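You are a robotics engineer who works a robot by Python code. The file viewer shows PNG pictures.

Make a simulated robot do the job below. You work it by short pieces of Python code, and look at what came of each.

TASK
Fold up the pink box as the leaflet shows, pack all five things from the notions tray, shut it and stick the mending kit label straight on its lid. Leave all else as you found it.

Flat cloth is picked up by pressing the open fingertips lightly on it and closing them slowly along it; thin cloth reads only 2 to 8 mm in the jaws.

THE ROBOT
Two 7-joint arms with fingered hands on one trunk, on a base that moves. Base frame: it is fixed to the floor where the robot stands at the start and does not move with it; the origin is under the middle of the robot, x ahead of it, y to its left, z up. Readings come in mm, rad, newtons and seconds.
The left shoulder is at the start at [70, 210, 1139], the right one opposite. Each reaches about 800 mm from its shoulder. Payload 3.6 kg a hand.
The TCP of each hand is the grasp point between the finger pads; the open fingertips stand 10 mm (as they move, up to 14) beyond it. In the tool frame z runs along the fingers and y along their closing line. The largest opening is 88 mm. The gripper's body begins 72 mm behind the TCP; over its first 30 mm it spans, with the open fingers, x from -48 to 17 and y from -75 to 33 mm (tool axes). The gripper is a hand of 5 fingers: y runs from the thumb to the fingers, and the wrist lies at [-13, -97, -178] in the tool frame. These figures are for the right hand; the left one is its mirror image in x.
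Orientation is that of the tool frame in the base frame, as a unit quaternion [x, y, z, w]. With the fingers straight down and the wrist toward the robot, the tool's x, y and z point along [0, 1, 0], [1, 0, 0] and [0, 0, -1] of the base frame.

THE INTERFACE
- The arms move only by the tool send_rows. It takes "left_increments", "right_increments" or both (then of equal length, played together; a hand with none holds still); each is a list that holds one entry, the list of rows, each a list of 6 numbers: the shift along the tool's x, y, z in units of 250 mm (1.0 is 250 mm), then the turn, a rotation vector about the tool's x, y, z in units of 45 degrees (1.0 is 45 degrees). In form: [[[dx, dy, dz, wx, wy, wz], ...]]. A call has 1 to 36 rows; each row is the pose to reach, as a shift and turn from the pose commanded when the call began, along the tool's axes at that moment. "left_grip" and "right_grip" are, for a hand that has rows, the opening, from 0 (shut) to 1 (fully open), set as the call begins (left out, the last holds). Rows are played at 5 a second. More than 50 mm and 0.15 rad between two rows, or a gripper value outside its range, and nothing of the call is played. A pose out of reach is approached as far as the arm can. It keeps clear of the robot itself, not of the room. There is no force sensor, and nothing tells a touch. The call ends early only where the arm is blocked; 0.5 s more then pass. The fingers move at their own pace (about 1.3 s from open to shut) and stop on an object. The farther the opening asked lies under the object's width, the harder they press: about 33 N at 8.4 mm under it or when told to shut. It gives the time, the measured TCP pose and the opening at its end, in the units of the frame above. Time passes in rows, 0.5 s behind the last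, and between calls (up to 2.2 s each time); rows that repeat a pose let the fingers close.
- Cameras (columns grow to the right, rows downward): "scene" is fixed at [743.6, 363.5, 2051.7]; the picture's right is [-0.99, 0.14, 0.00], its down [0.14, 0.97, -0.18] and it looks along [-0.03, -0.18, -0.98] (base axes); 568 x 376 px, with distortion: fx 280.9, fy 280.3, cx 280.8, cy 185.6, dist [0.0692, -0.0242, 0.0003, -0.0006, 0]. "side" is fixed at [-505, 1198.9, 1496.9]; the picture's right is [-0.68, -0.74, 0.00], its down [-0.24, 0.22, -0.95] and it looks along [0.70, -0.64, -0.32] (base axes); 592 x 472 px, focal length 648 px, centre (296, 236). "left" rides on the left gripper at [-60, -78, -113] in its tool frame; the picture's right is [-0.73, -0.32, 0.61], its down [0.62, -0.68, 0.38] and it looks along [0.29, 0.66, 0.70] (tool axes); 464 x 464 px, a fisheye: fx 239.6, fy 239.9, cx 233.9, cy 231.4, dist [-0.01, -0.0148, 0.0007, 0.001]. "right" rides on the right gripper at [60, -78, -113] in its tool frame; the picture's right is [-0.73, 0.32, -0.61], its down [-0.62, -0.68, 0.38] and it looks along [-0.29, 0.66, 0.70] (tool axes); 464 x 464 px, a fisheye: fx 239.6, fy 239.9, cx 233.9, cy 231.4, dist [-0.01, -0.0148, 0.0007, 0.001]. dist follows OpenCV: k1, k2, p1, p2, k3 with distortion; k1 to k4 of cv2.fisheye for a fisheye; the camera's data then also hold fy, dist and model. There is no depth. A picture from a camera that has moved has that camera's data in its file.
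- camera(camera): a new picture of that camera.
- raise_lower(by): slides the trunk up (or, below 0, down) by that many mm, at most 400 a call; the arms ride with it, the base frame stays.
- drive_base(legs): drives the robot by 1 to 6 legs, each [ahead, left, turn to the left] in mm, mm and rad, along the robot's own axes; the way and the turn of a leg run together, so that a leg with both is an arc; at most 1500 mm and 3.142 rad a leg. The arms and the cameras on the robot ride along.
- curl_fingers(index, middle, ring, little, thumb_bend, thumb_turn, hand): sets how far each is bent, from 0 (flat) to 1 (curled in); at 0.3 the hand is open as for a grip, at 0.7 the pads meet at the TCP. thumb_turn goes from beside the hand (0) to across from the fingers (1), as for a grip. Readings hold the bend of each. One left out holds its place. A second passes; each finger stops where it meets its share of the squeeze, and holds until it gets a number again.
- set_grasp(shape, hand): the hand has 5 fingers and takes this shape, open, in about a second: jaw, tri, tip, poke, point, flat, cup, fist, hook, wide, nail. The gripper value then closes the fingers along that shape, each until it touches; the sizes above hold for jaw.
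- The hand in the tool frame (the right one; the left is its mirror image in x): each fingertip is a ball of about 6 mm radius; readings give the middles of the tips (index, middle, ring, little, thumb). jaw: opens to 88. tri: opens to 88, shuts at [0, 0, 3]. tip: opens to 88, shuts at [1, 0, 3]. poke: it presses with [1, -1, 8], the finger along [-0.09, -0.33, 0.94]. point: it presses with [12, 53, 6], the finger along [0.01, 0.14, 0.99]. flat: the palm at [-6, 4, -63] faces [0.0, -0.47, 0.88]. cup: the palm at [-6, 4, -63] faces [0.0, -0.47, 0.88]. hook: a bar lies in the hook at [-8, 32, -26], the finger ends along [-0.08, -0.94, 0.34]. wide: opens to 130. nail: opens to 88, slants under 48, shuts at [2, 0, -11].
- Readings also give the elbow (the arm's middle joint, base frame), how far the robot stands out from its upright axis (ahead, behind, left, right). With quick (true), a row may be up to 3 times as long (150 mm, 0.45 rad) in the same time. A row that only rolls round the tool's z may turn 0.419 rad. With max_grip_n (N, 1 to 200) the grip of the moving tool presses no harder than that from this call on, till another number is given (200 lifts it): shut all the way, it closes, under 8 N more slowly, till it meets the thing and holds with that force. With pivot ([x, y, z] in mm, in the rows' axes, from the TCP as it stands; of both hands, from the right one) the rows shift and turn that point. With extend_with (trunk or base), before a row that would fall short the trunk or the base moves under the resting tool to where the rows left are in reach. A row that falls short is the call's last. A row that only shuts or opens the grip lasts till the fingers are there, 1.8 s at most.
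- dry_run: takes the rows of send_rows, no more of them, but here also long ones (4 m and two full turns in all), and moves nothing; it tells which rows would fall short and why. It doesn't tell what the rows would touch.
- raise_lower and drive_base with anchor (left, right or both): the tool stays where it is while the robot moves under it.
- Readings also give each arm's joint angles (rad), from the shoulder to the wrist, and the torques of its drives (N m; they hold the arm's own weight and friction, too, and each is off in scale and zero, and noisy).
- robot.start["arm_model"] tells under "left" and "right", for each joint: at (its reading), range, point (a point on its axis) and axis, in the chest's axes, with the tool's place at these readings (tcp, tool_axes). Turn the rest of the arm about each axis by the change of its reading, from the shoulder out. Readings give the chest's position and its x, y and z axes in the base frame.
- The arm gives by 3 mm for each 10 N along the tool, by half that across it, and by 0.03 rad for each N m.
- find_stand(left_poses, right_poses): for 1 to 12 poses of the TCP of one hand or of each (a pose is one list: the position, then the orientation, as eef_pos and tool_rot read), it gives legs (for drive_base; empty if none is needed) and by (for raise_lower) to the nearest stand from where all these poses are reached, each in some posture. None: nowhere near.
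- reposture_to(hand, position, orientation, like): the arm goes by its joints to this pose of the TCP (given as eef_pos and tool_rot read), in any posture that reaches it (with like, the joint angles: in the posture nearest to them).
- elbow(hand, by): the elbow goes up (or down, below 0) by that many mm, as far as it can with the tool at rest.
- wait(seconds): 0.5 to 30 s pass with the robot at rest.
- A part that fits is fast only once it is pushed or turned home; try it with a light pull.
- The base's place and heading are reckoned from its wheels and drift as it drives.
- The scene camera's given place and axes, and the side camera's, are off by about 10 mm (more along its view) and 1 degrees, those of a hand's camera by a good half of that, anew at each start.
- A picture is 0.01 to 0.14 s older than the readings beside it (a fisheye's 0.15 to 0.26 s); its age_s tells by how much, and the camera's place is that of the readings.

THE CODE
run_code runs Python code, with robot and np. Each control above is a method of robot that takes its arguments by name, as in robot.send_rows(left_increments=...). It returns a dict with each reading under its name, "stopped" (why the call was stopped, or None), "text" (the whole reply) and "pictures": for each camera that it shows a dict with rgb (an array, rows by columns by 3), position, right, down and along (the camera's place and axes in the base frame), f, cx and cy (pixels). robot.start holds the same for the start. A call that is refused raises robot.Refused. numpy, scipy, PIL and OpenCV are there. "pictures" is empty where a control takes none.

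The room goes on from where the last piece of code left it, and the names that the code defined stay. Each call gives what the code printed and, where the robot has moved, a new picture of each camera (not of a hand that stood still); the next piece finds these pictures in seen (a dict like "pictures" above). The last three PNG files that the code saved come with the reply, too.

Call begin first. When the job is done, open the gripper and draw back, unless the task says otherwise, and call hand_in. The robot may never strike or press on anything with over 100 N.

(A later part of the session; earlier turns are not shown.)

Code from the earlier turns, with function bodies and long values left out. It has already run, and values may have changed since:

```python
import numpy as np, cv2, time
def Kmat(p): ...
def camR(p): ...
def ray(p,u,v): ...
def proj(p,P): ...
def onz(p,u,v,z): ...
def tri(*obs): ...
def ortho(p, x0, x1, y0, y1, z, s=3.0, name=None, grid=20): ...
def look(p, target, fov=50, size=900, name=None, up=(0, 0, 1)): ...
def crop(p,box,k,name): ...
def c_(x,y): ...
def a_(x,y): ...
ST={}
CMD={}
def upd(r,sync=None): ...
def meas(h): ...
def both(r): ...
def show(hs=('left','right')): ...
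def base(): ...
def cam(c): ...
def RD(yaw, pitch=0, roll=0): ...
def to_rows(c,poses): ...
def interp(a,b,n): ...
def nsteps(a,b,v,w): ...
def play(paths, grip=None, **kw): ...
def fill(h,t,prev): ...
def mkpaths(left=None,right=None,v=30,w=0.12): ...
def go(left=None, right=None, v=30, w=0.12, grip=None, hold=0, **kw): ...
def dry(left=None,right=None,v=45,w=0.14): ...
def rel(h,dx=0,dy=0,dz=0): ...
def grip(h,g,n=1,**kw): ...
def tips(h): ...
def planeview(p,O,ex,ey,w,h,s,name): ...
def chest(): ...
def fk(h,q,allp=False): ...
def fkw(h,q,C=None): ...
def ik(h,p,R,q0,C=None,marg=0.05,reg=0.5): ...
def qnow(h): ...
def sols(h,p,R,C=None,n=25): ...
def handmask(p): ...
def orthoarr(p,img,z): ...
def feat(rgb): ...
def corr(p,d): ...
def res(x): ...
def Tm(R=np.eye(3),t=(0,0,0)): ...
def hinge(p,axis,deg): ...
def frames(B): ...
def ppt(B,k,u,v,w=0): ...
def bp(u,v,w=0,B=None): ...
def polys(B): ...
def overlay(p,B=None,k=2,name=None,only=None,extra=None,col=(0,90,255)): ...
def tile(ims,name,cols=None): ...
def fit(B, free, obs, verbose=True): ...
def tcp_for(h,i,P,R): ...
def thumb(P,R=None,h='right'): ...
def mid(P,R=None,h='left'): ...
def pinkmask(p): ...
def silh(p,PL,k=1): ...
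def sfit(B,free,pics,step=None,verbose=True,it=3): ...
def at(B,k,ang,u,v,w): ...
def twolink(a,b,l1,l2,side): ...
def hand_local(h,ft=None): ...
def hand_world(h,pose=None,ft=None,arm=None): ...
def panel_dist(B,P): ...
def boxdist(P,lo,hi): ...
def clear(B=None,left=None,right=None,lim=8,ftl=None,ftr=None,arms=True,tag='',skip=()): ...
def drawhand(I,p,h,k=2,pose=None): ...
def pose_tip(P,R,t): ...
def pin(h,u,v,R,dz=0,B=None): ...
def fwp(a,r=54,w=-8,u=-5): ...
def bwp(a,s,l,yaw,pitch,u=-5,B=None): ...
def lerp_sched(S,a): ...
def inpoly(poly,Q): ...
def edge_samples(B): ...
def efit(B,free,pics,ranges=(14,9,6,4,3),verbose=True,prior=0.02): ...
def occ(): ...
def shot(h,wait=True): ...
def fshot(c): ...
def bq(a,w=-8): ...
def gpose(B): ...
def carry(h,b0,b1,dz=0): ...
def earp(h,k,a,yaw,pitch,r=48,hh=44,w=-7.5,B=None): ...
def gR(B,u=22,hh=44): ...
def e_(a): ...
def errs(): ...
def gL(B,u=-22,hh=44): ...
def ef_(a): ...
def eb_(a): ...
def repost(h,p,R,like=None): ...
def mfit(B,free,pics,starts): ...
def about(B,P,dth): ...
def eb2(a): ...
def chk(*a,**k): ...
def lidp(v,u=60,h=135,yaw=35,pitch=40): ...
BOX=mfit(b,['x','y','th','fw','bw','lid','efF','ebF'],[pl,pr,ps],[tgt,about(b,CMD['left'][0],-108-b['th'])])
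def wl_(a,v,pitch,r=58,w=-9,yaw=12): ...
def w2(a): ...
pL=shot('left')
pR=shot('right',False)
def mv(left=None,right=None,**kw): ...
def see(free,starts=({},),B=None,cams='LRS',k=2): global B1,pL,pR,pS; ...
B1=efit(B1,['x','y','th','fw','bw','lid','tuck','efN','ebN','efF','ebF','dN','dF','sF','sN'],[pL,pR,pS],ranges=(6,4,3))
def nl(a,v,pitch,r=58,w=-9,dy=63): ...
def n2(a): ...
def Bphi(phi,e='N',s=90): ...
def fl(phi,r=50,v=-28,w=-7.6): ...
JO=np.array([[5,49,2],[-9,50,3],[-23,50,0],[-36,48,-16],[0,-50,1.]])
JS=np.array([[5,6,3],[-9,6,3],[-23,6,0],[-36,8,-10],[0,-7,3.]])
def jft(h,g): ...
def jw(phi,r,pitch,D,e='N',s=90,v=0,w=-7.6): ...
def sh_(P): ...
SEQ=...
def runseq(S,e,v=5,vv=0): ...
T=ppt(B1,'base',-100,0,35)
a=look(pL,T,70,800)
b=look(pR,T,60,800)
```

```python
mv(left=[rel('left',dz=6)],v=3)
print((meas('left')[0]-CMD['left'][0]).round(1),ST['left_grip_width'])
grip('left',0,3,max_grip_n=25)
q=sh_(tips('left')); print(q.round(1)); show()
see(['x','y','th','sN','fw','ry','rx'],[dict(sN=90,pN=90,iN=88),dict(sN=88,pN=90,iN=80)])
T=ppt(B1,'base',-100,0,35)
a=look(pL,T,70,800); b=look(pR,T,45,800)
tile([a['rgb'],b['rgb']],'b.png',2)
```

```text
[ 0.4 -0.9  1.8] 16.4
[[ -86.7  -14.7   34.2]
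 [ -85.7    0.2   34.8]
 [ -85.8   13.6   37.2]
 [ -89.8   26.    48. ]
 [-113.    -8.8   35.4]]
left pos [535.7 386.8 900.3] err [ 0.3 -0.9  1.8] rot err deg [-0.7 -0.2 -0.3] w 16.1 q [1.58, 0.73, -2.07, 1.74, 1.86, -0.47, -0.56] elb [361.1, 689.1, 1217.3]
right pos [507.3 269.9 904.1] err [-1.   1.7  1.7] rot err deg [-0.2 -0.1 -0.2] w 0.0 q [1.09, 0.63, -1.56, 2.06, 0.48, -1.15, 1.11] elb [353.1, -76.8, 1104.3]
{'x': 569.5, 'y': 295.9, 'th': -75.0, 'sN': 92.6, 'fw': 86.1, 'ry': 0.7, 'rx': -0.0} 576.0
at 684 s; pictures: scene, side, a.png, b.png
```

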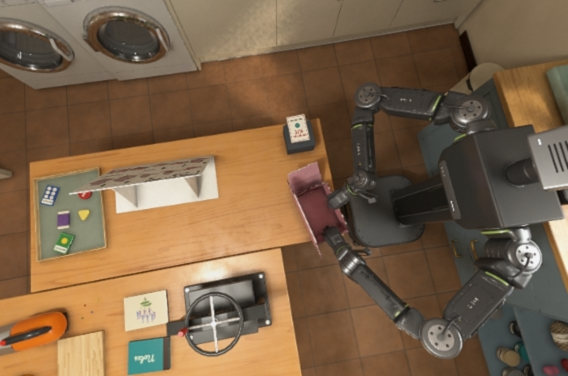

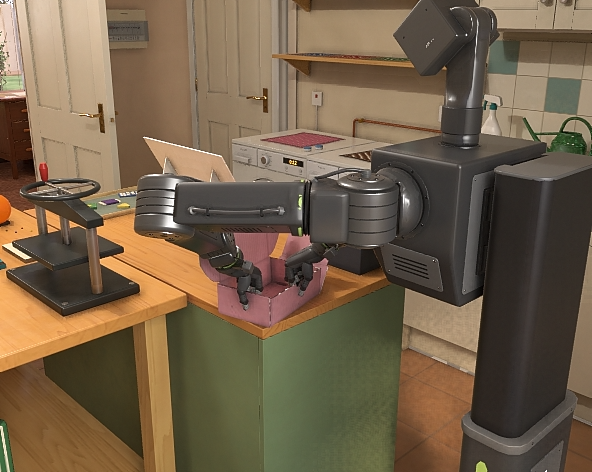

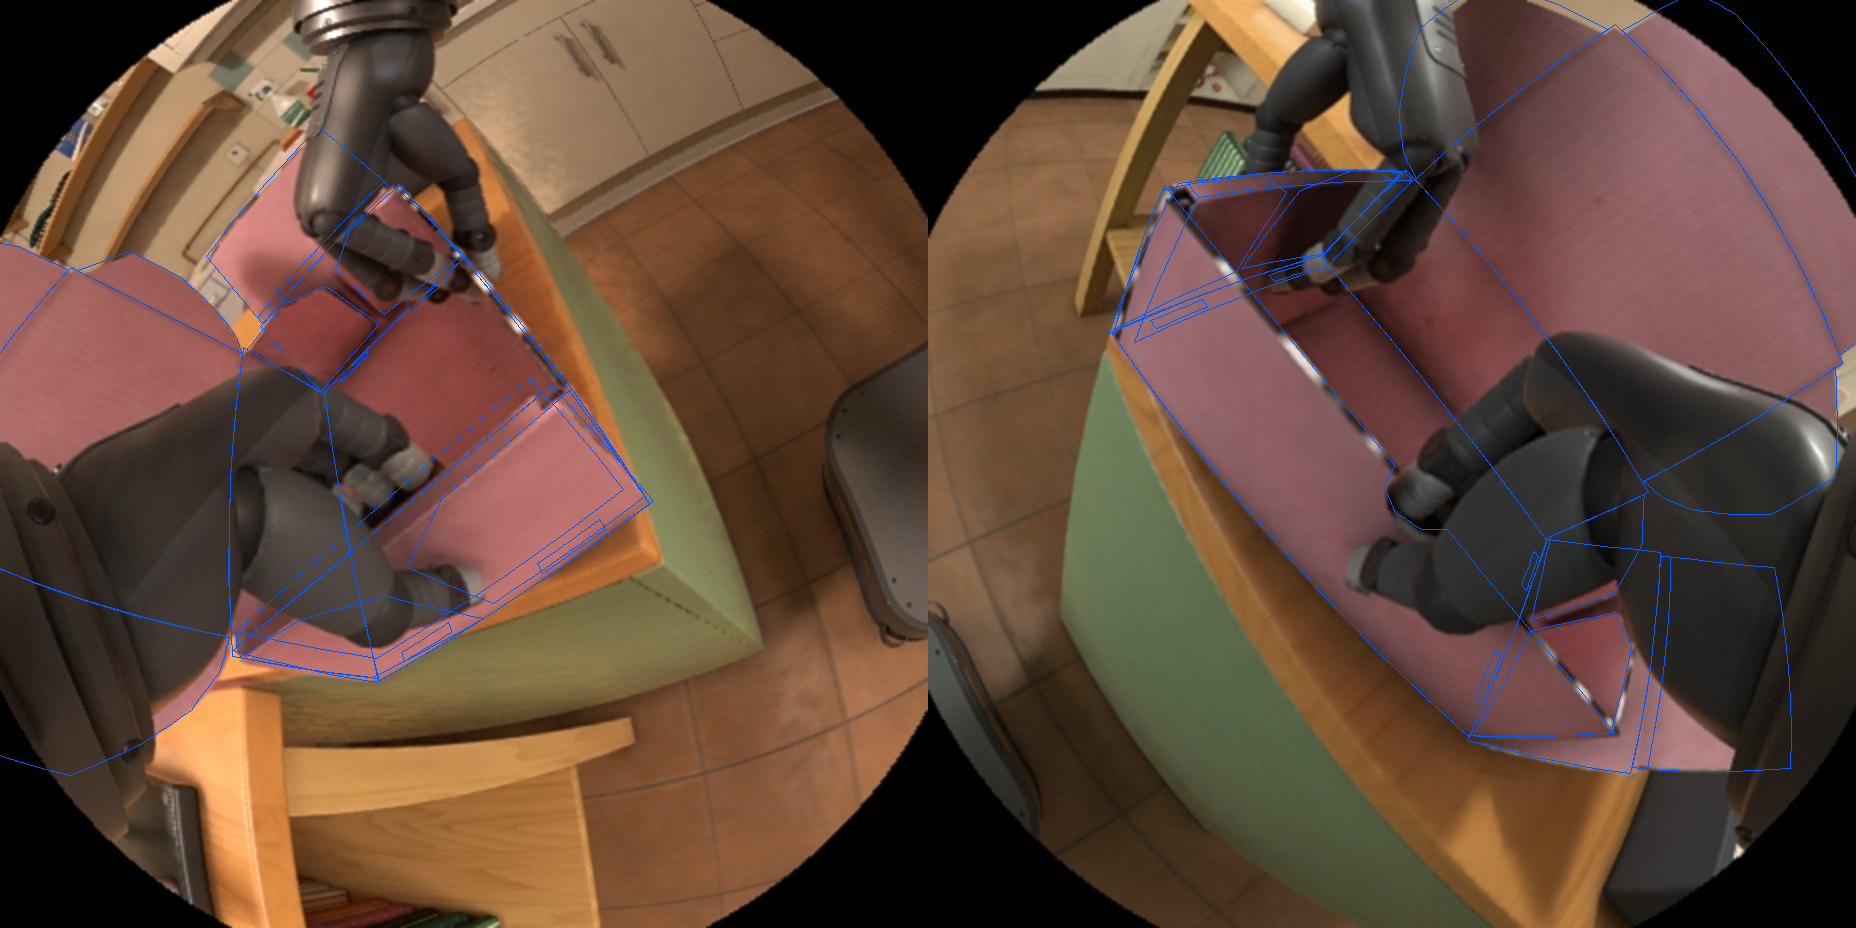

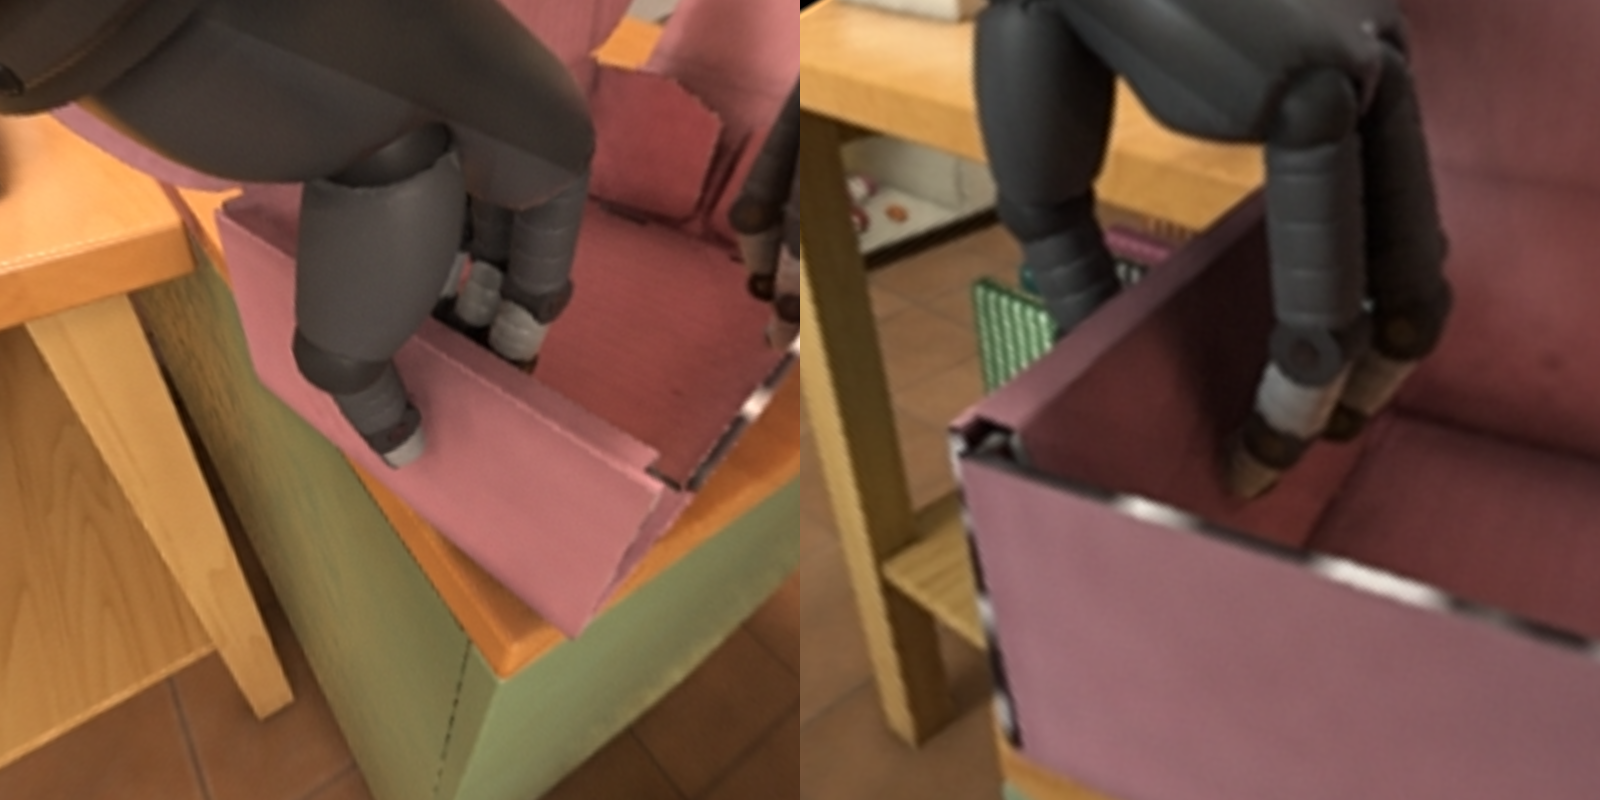

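```python
BOX.update(x=570.3,y=294.0,th=-75.0)
R0=RD(BOX['th'],0)
grip('left',0.36,1)
print(sh_(tips('left')).round(1))
mv(left=[(bp(-97,-8,30),R0),(bp(-97,-8,20),R0)],v=4)
print(sh_(tips('left')).round(1),(meas('left')[0]-CMD['left'][0]).round(1),ST['left_grip_width'])
see(['x','y','th','sN','fw','ry','rx'],[dict(sN=90,pN=90,iN=70)])
T=ppt(B1,'base',-100,0,35)
a=look(pL,T,70,800); b=look(pR,T,45,800)
tile([a['rgb'],b['rgb']],'b.png',2)
```

```text
[[ -78.5  -12.7   31.8]
 [ -78.5    1.7   30.8]
 [ -78.8   15.5   34.9]
 [ -75.9   27.9   46.3]
 [-124.2   -8.8   32.9]]
[[ -75.4  -12.9   18.4]
 [ -75.5    0.9   18.9]
 [ -75.5   15.3   21.5]
 [ -72.6   27.7   32.9]
 [-121.1   -8.6   19.5]] [0.  0.5 1.5] 32.6
{'x': 570.1, 'y': 294.7, 'th': -75.2, 'sN': 88.8, 'fw': 86.1, 'ry': 0.0, 'rx': 0.1} 529.0
at 689 s; pictures: scene, left, side, a.png, b.png
```

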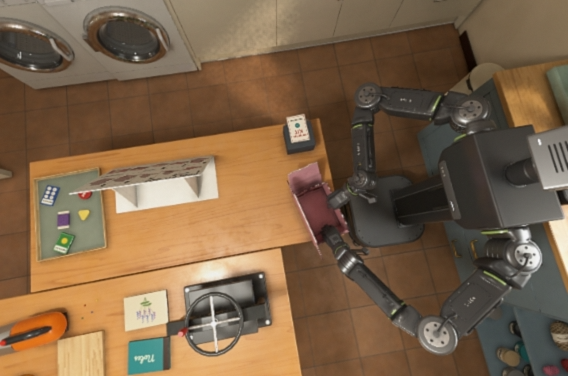

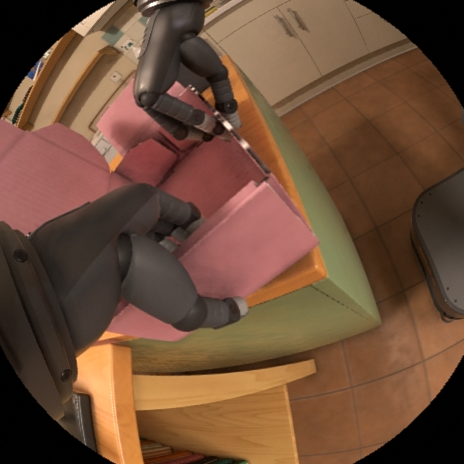

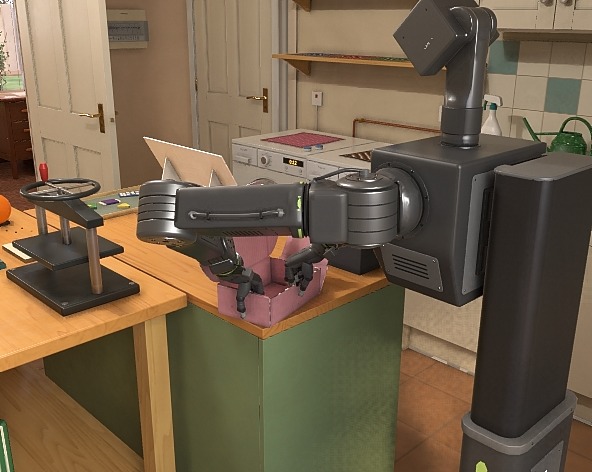

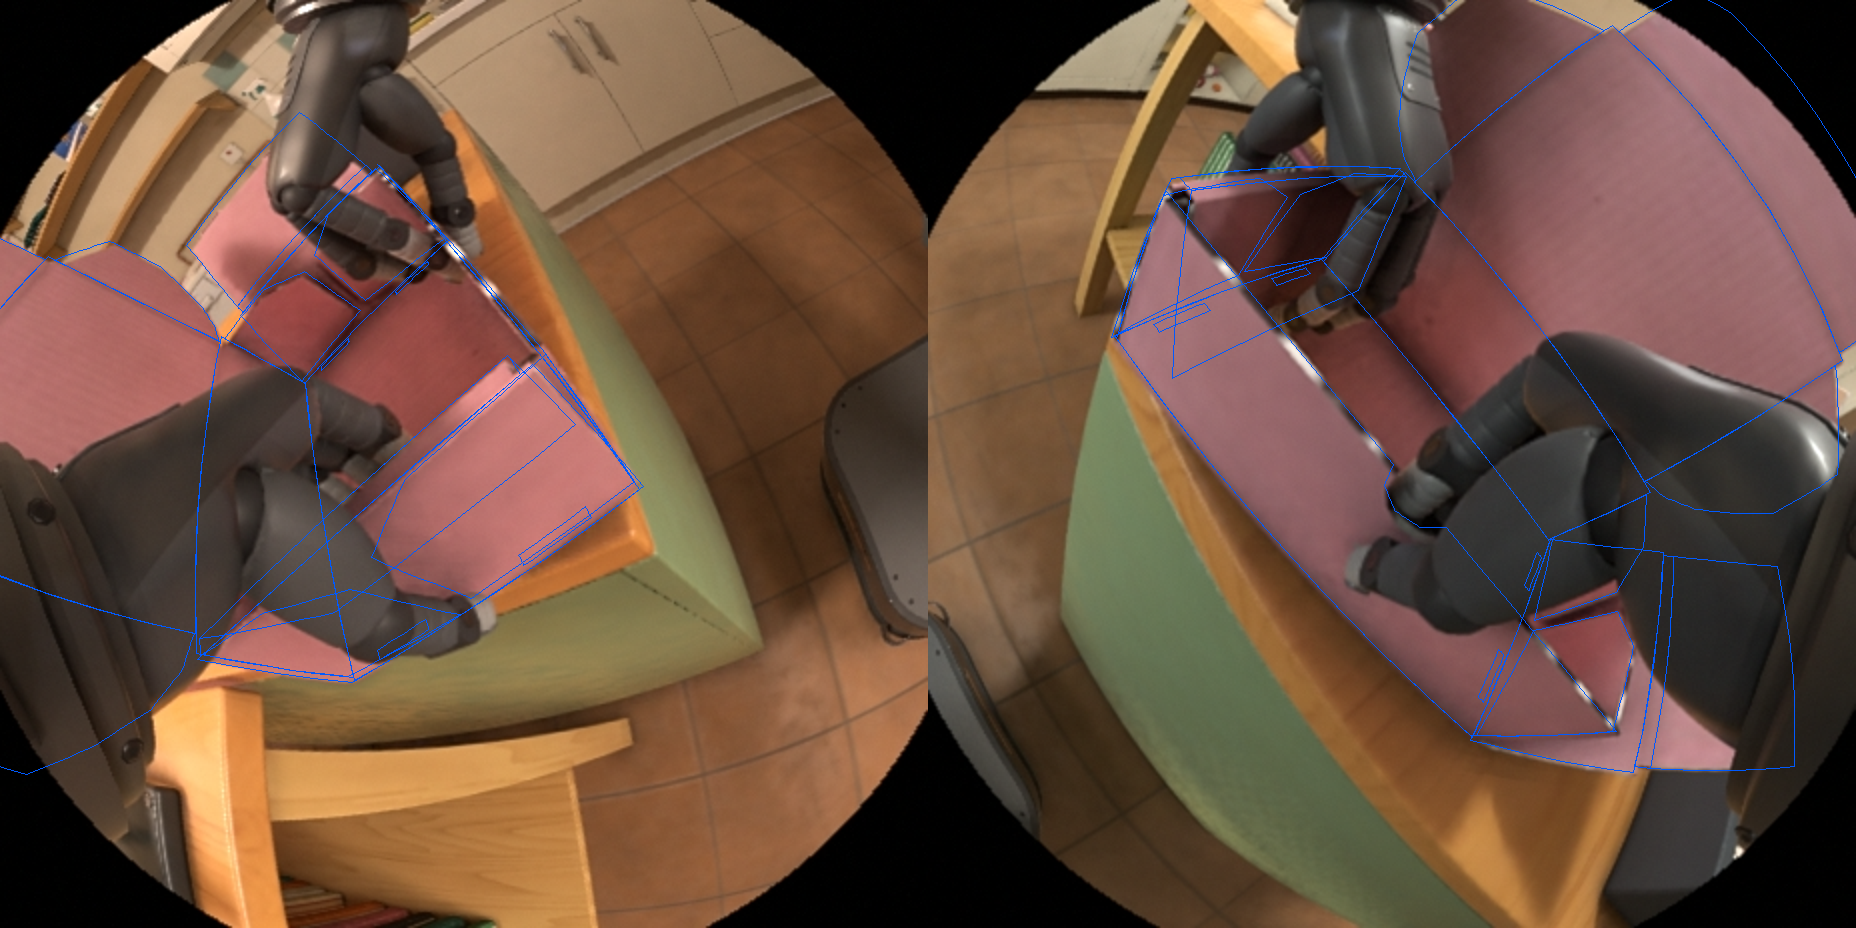

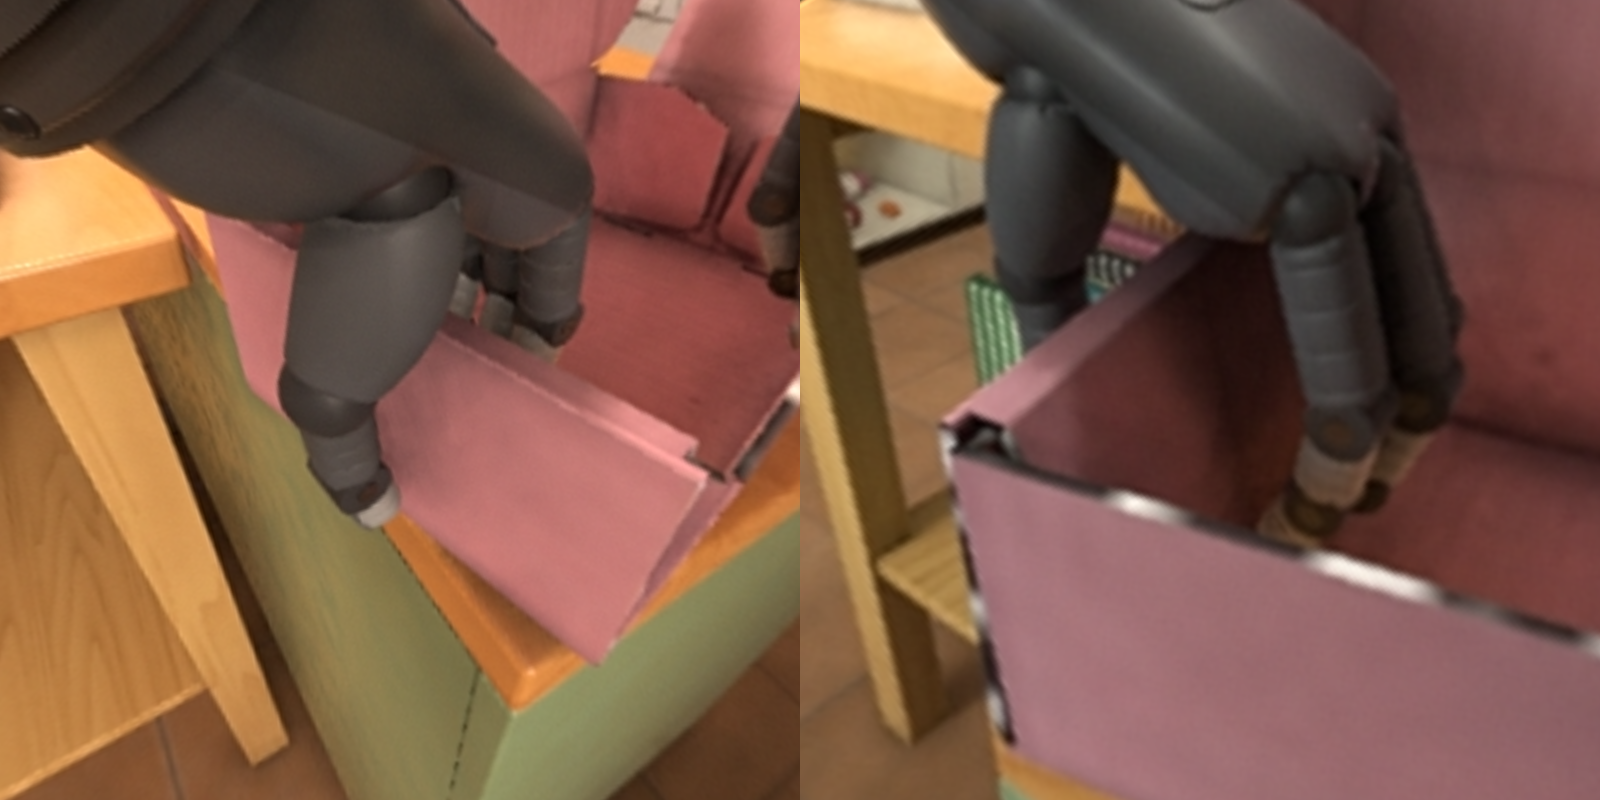

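```python
mv(left=[(bp(-99,-8,19),R0)],v=2,grip={'left':0.0},max_grip_n=40,hold=5)
print(sh_(tips('left')).round(1),(meas('left')[0]-CMD['left'][0]).round(1),ST['left_grip_width'])
mv(left=[(bp(-102,-8,21),R0)],v=1.5,hold=2)
print(sh_(tips('left')).round(1),(meas('left')[0]-CMD['left'][0]).round(1),ST['left_grip_width'])
show()
see(['x','y','th','sN','fw','ry','rx'],[dict(sN=90,pN=90,iN=88)])
T=ppt(B1,'base',-100,0,35)
a=look(pL,T,70,800); b=look(pR,T,45,800)
tile([a['rgb'],b['rgb']],'b.png',2)
```

```text
[[ -90.6  -14.5   16.3]
 [ -89.7    2.2   17.3]
 [ -88.1   16.2   19.8]
 [ -88.    29.5   28.8]
 [-106.6   -6.8   18.6]] [ 0.6  3.  -0.5] 13.5
[[ -92.5  -11.8   18.9]
 [ -91.4    2.9   19.5]
 [ -91.6   17.7   21.8]
 [ -90.5   29.9   31.3]
 [-107.9   -7.    21.5]] [2.5 1.9 0. ] 13.1
left pos [538.7 392.4 884. ] err [2.5 1.9 0. ] rot err deg [-0.3 -0.   0.2] w 13.1 q [1.53, 0.73, -2.06, 1.7, 1.87, -0.47, -0.61] elb [362.4, 689.4, 1204.1]
right pos [508.8 266.9 902.7] err [ 0.5 -1.3  0.3] rot err deg [-0.2  0.  -0.4] w 0.0 q [1.09, 0.64, -1.56, 2.06, 0.48, -1.16, 1.11] elb [357.1, -74.7, 1103.4]
{'x': 570.3, 'y': 290.3, 'th': -76.4, 'sN': 89.3, 'fw': 90.6, 'ry': 0.4, 'rx': 2.4} 565.0
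at 693 s; pictures: scene, left, side, a.png, b.png
```

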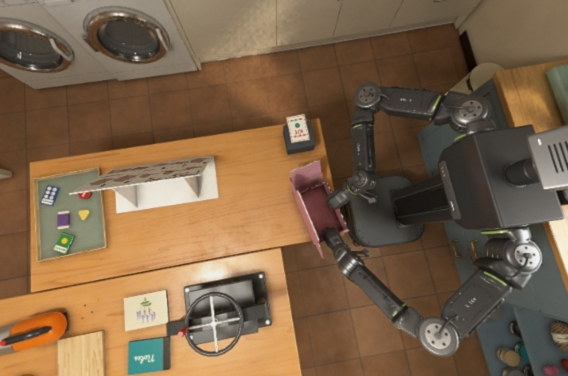

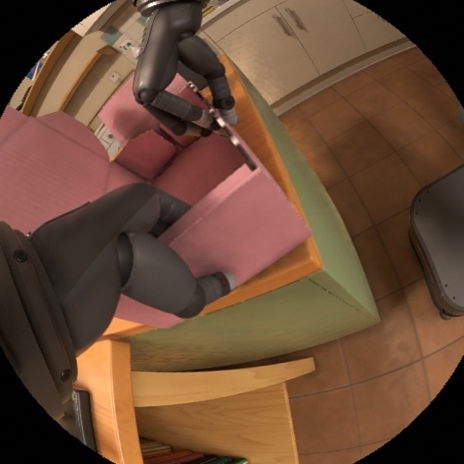

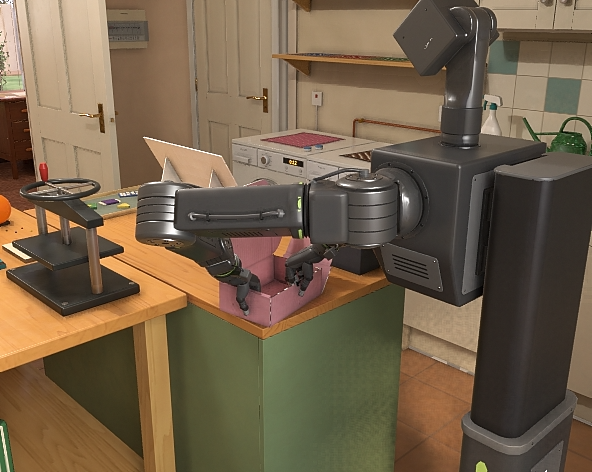

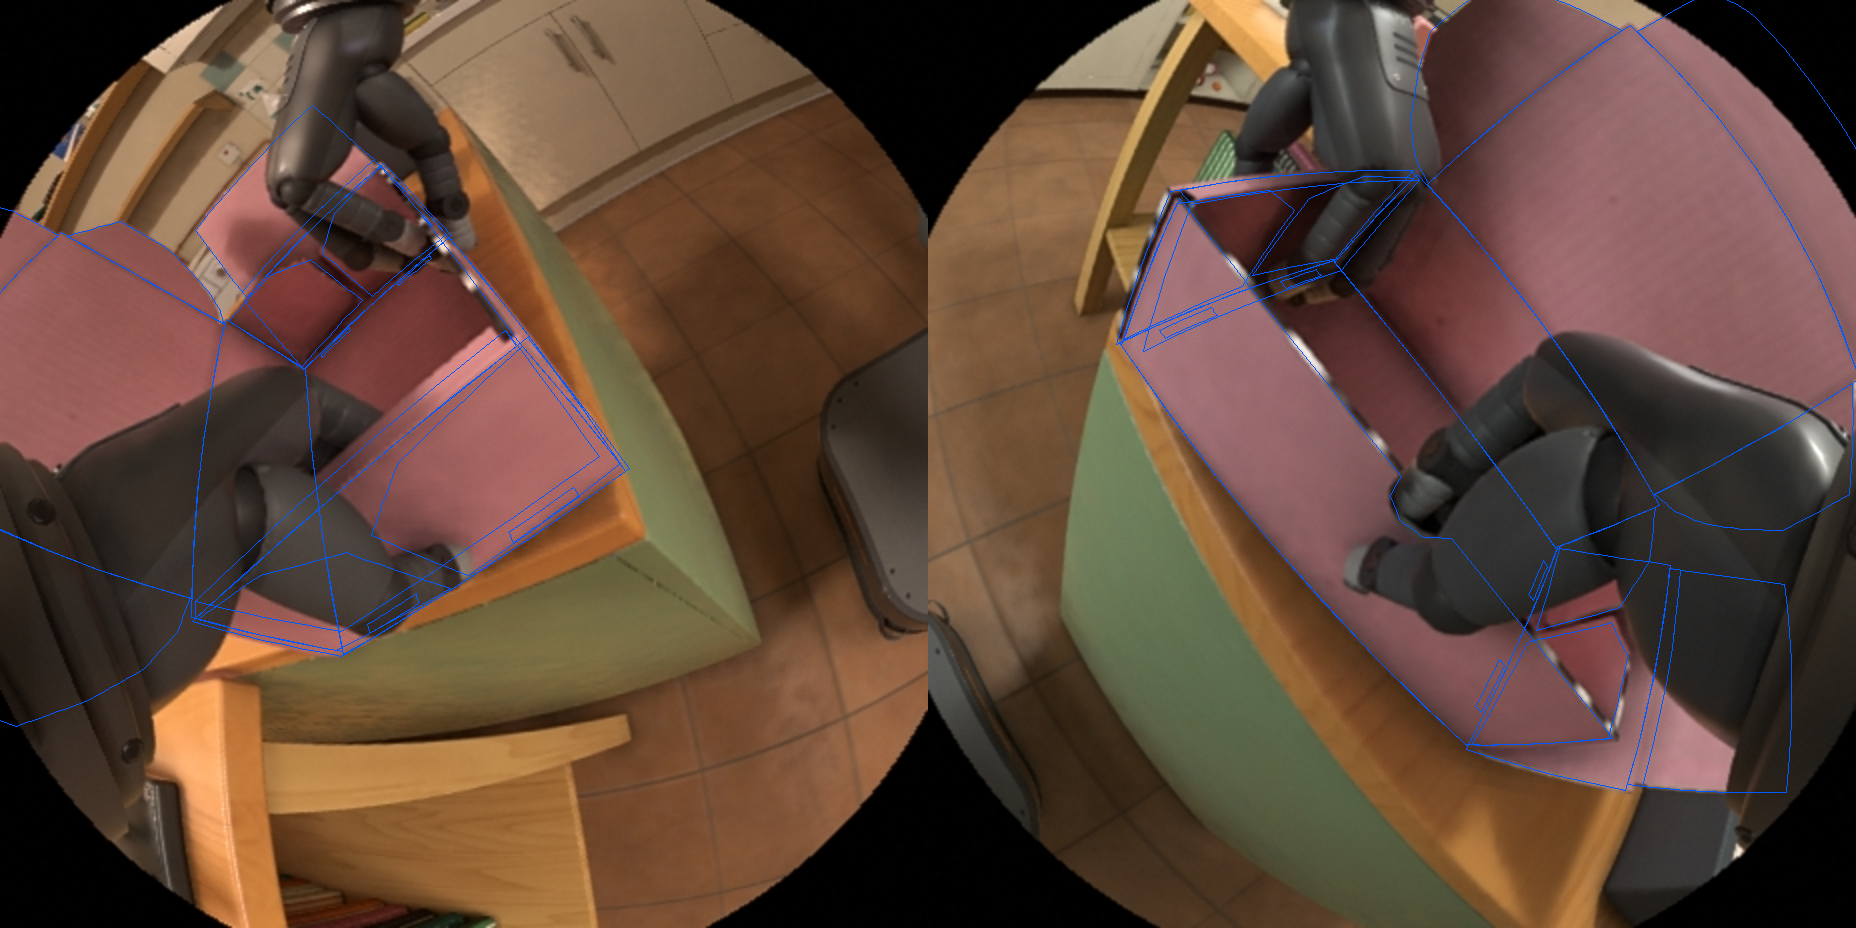

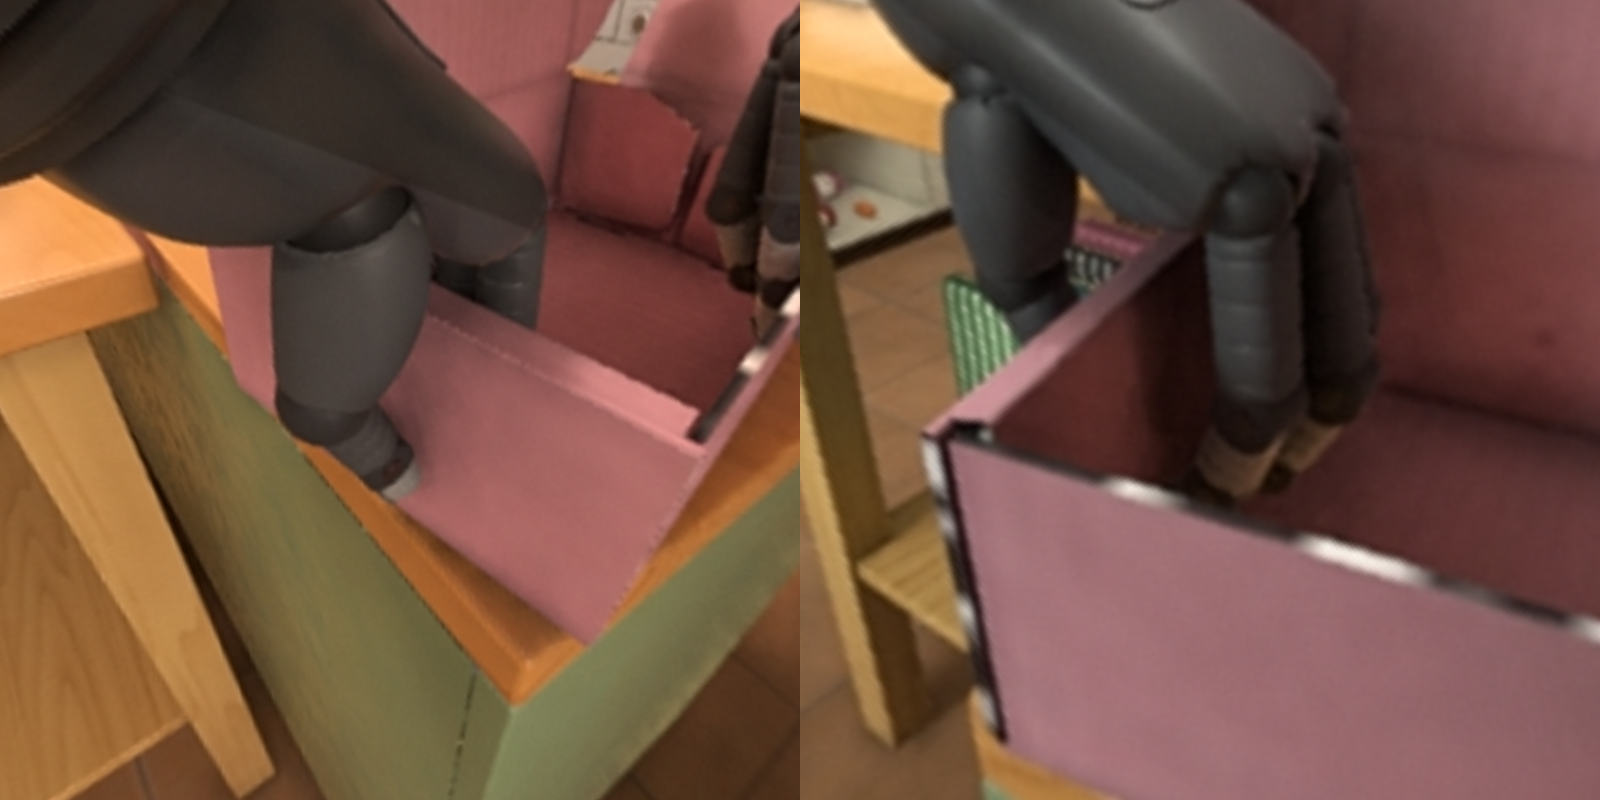

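```python
BOX.update(x=570.3,y=290.6,th=-76.2,sN=90,pN=90,iN=88)
grip('left',0.3,1)
mv(left=[rel('left',dz=70)],v=12)
show()
see(['x','y','th','sN','fw','bw','ry','rx'],[dict(sN=90,pN=90,iN=88)])
T=ppt(B1,'base',-100,0,35)
a=look(pL,T,70,800); b=look(pR,T,45,800)
tile([a['rgb'],b['rgb']],'b.png',2)
```

```text
left pos [537.  389.9 954. ] err [ 0.8 -0.6  0. ] rot err deg [-0.3 -0.2  0.3] w 26.3 q [1.7, 0.78, -2.04, 1.81, 1.91, -0.58, -0.53] elb [352.1, 699.8, 1242.4]
right pos [508.3 269.2 903.2] err [-0.   1.   0.8] rot err deg [-0.2  0.  -0.4] w 0.0 q [1.09, 0.63, -1.55, 2.06, 0.49, -1.16, 1.11] elb [356.7, -73.8, 1102.2]
{'x': 568.0, 'y': 291.9, 'th': -76.2, 'sN': 92.4, 'fw': 90.9, 'bw': 87.5, 'ry': 0.6, 'rx': 0.7} 612.0
at 696 s; pictures: scene, left, side, a.png, b.png
```

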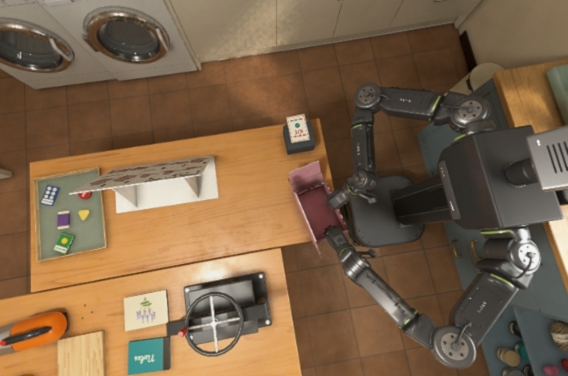

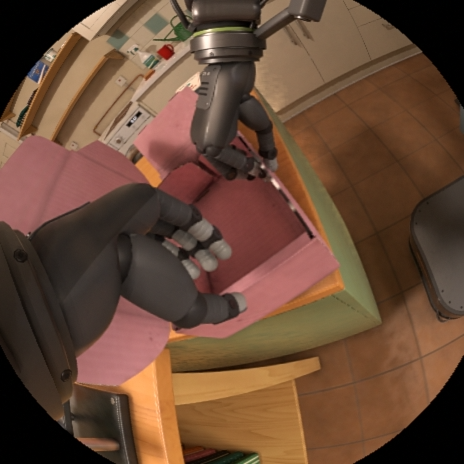

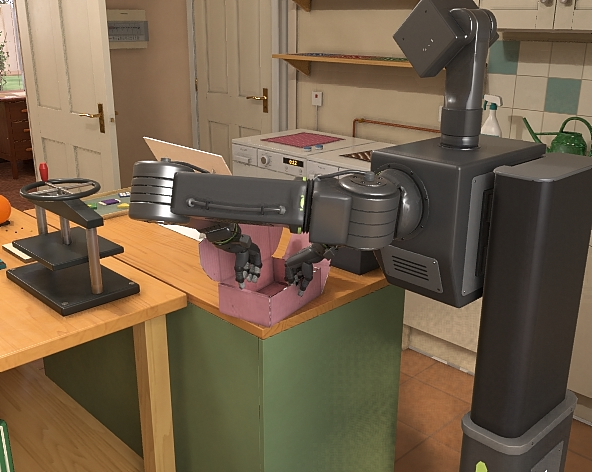

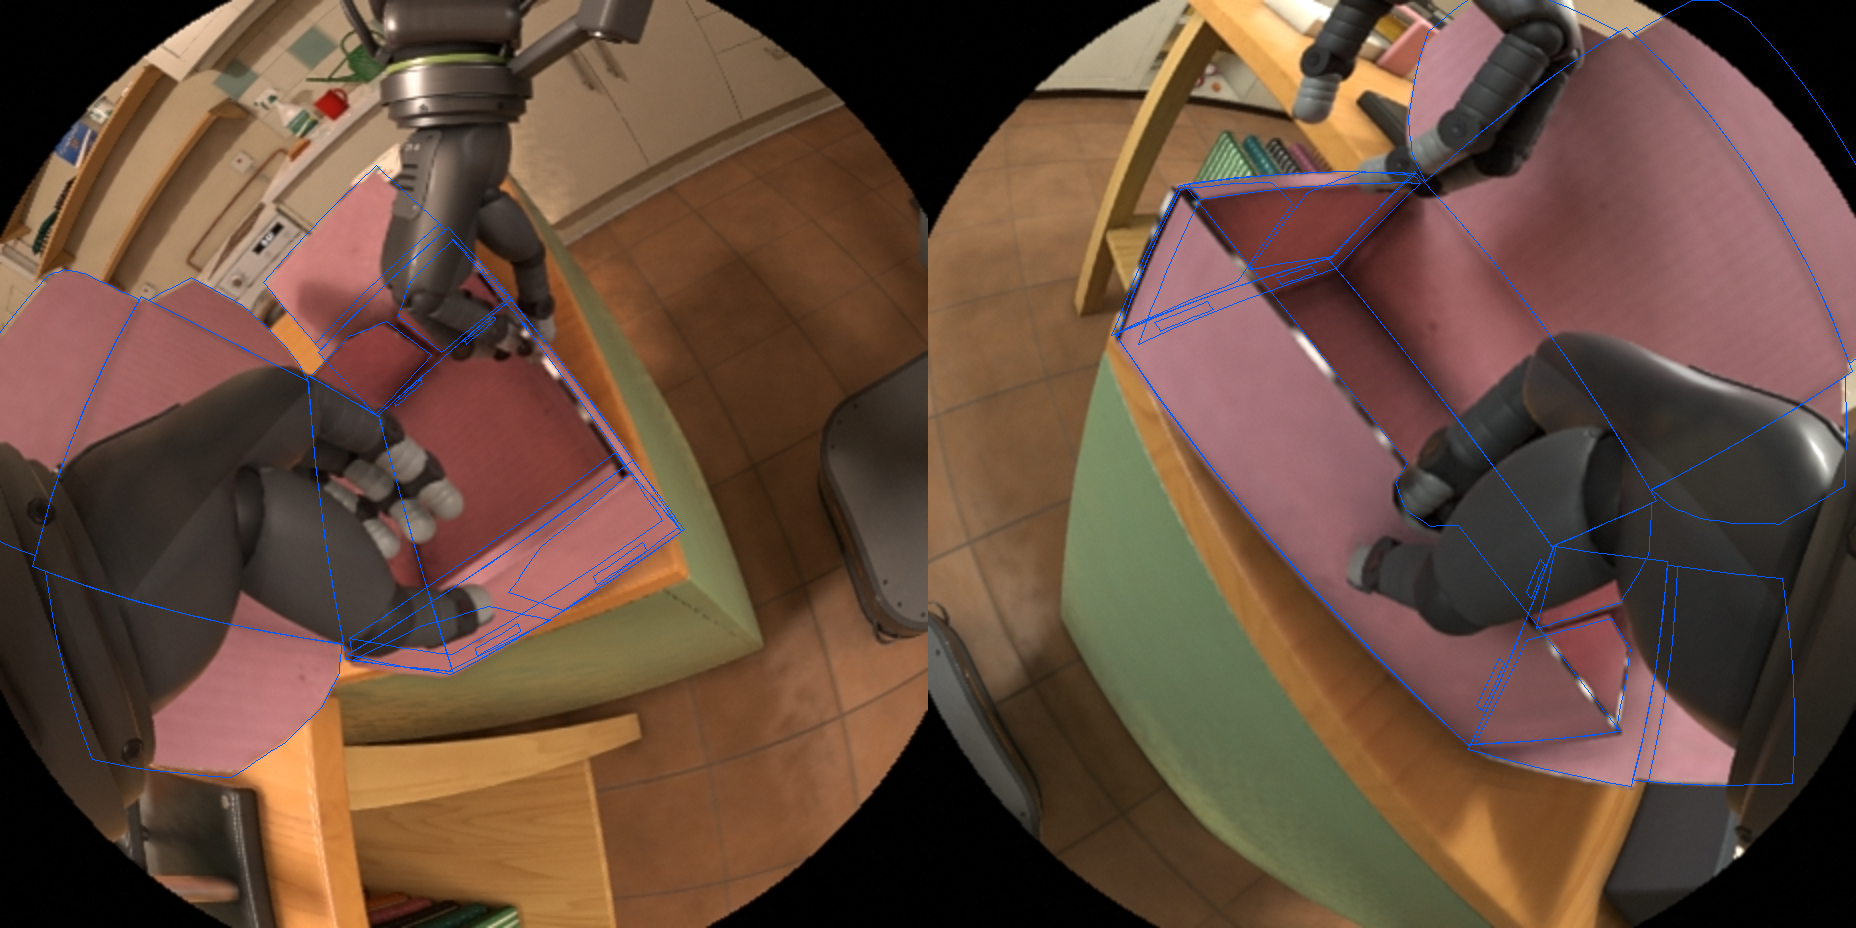

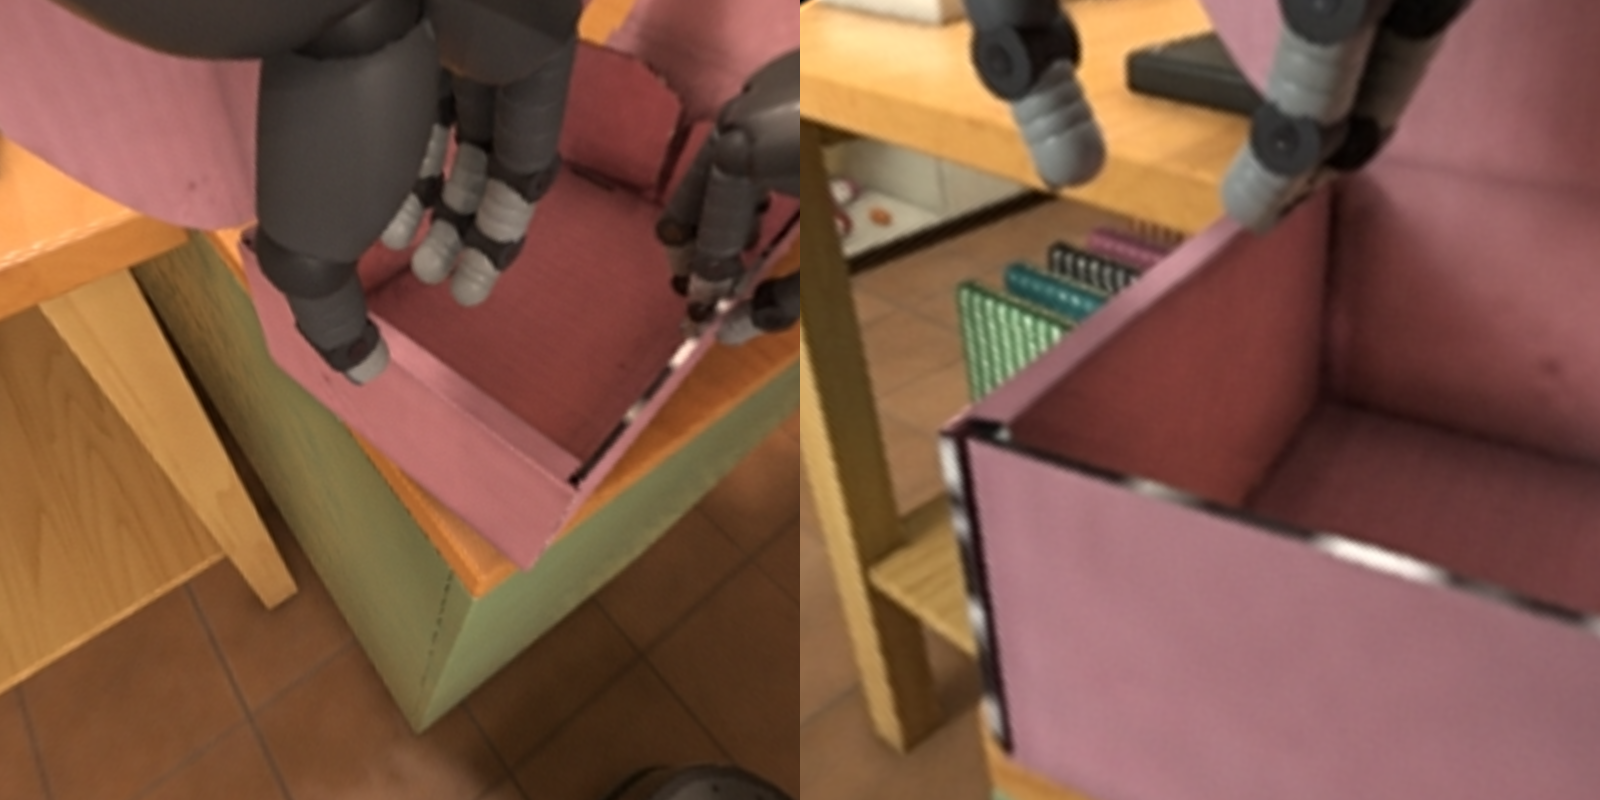

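```python
BOX.update(x=569.5,y=291.2,th=-76.2,fw=90,sN=90,pN=90,iN=90)
WL=[rel('left',dz=30),(np.array([480,490,1000.]),RD(-38,5))]
b1=dict(BOX,x=578,y=290,th=-106)
def carrypath(h,b0,b1,dz=0,n=6):
    out=[]
    for t in np.linspace(0,1,n+1):
        b=dict(b0,**{k:b0[k]+(b1[k]-b0[k])*t for k in ('x','y','th')}); out.append(carry(h,b0,b,dz))
    return out
PR=carrypath('right',BOX,b1,3)
clear(b1,left=WL[-1],right=PR[-1])
if mv(left=WL,v=20): mv(right=PR,v=10,w=0.06)
show()
see(['x','y','th','sF','fw','bw','sN'],[{},dict(th=-102)],B=b1)
```

```text
hands 98 (ix1/cam) R-fw:thT=-4,ixT=-1,mdT=0
left pos [ 480.5  490.7 1000.4] err [0.5 0.7 0.4] rot err deg [-0.4 -0.3  0.2] w 26.3 q [1.83, 1.3, -2.1, 2.31, 1.04, -0.64, 0.58] elb [221.1, 791.5, 1245.4]
right pos [515.  299.  904.4] err [ 1.5 -1.5 -1. ] rot err deg [-0.   0.   0.1] w 0.0 q [1.46, 0.29, -1.98, 1.94, 0.61, -1.41, 1.95] elb [421.7, 18.6, 1188.7]
{'x': 580.1, 'y': 297.4, 'th': -98.8, 'sF': 53.6, 'fw': 90.8, 'bw': 87.8, 'sN': 88.9} 617.0
at 703 s; pictures: scene, right, left, side, a.png
```

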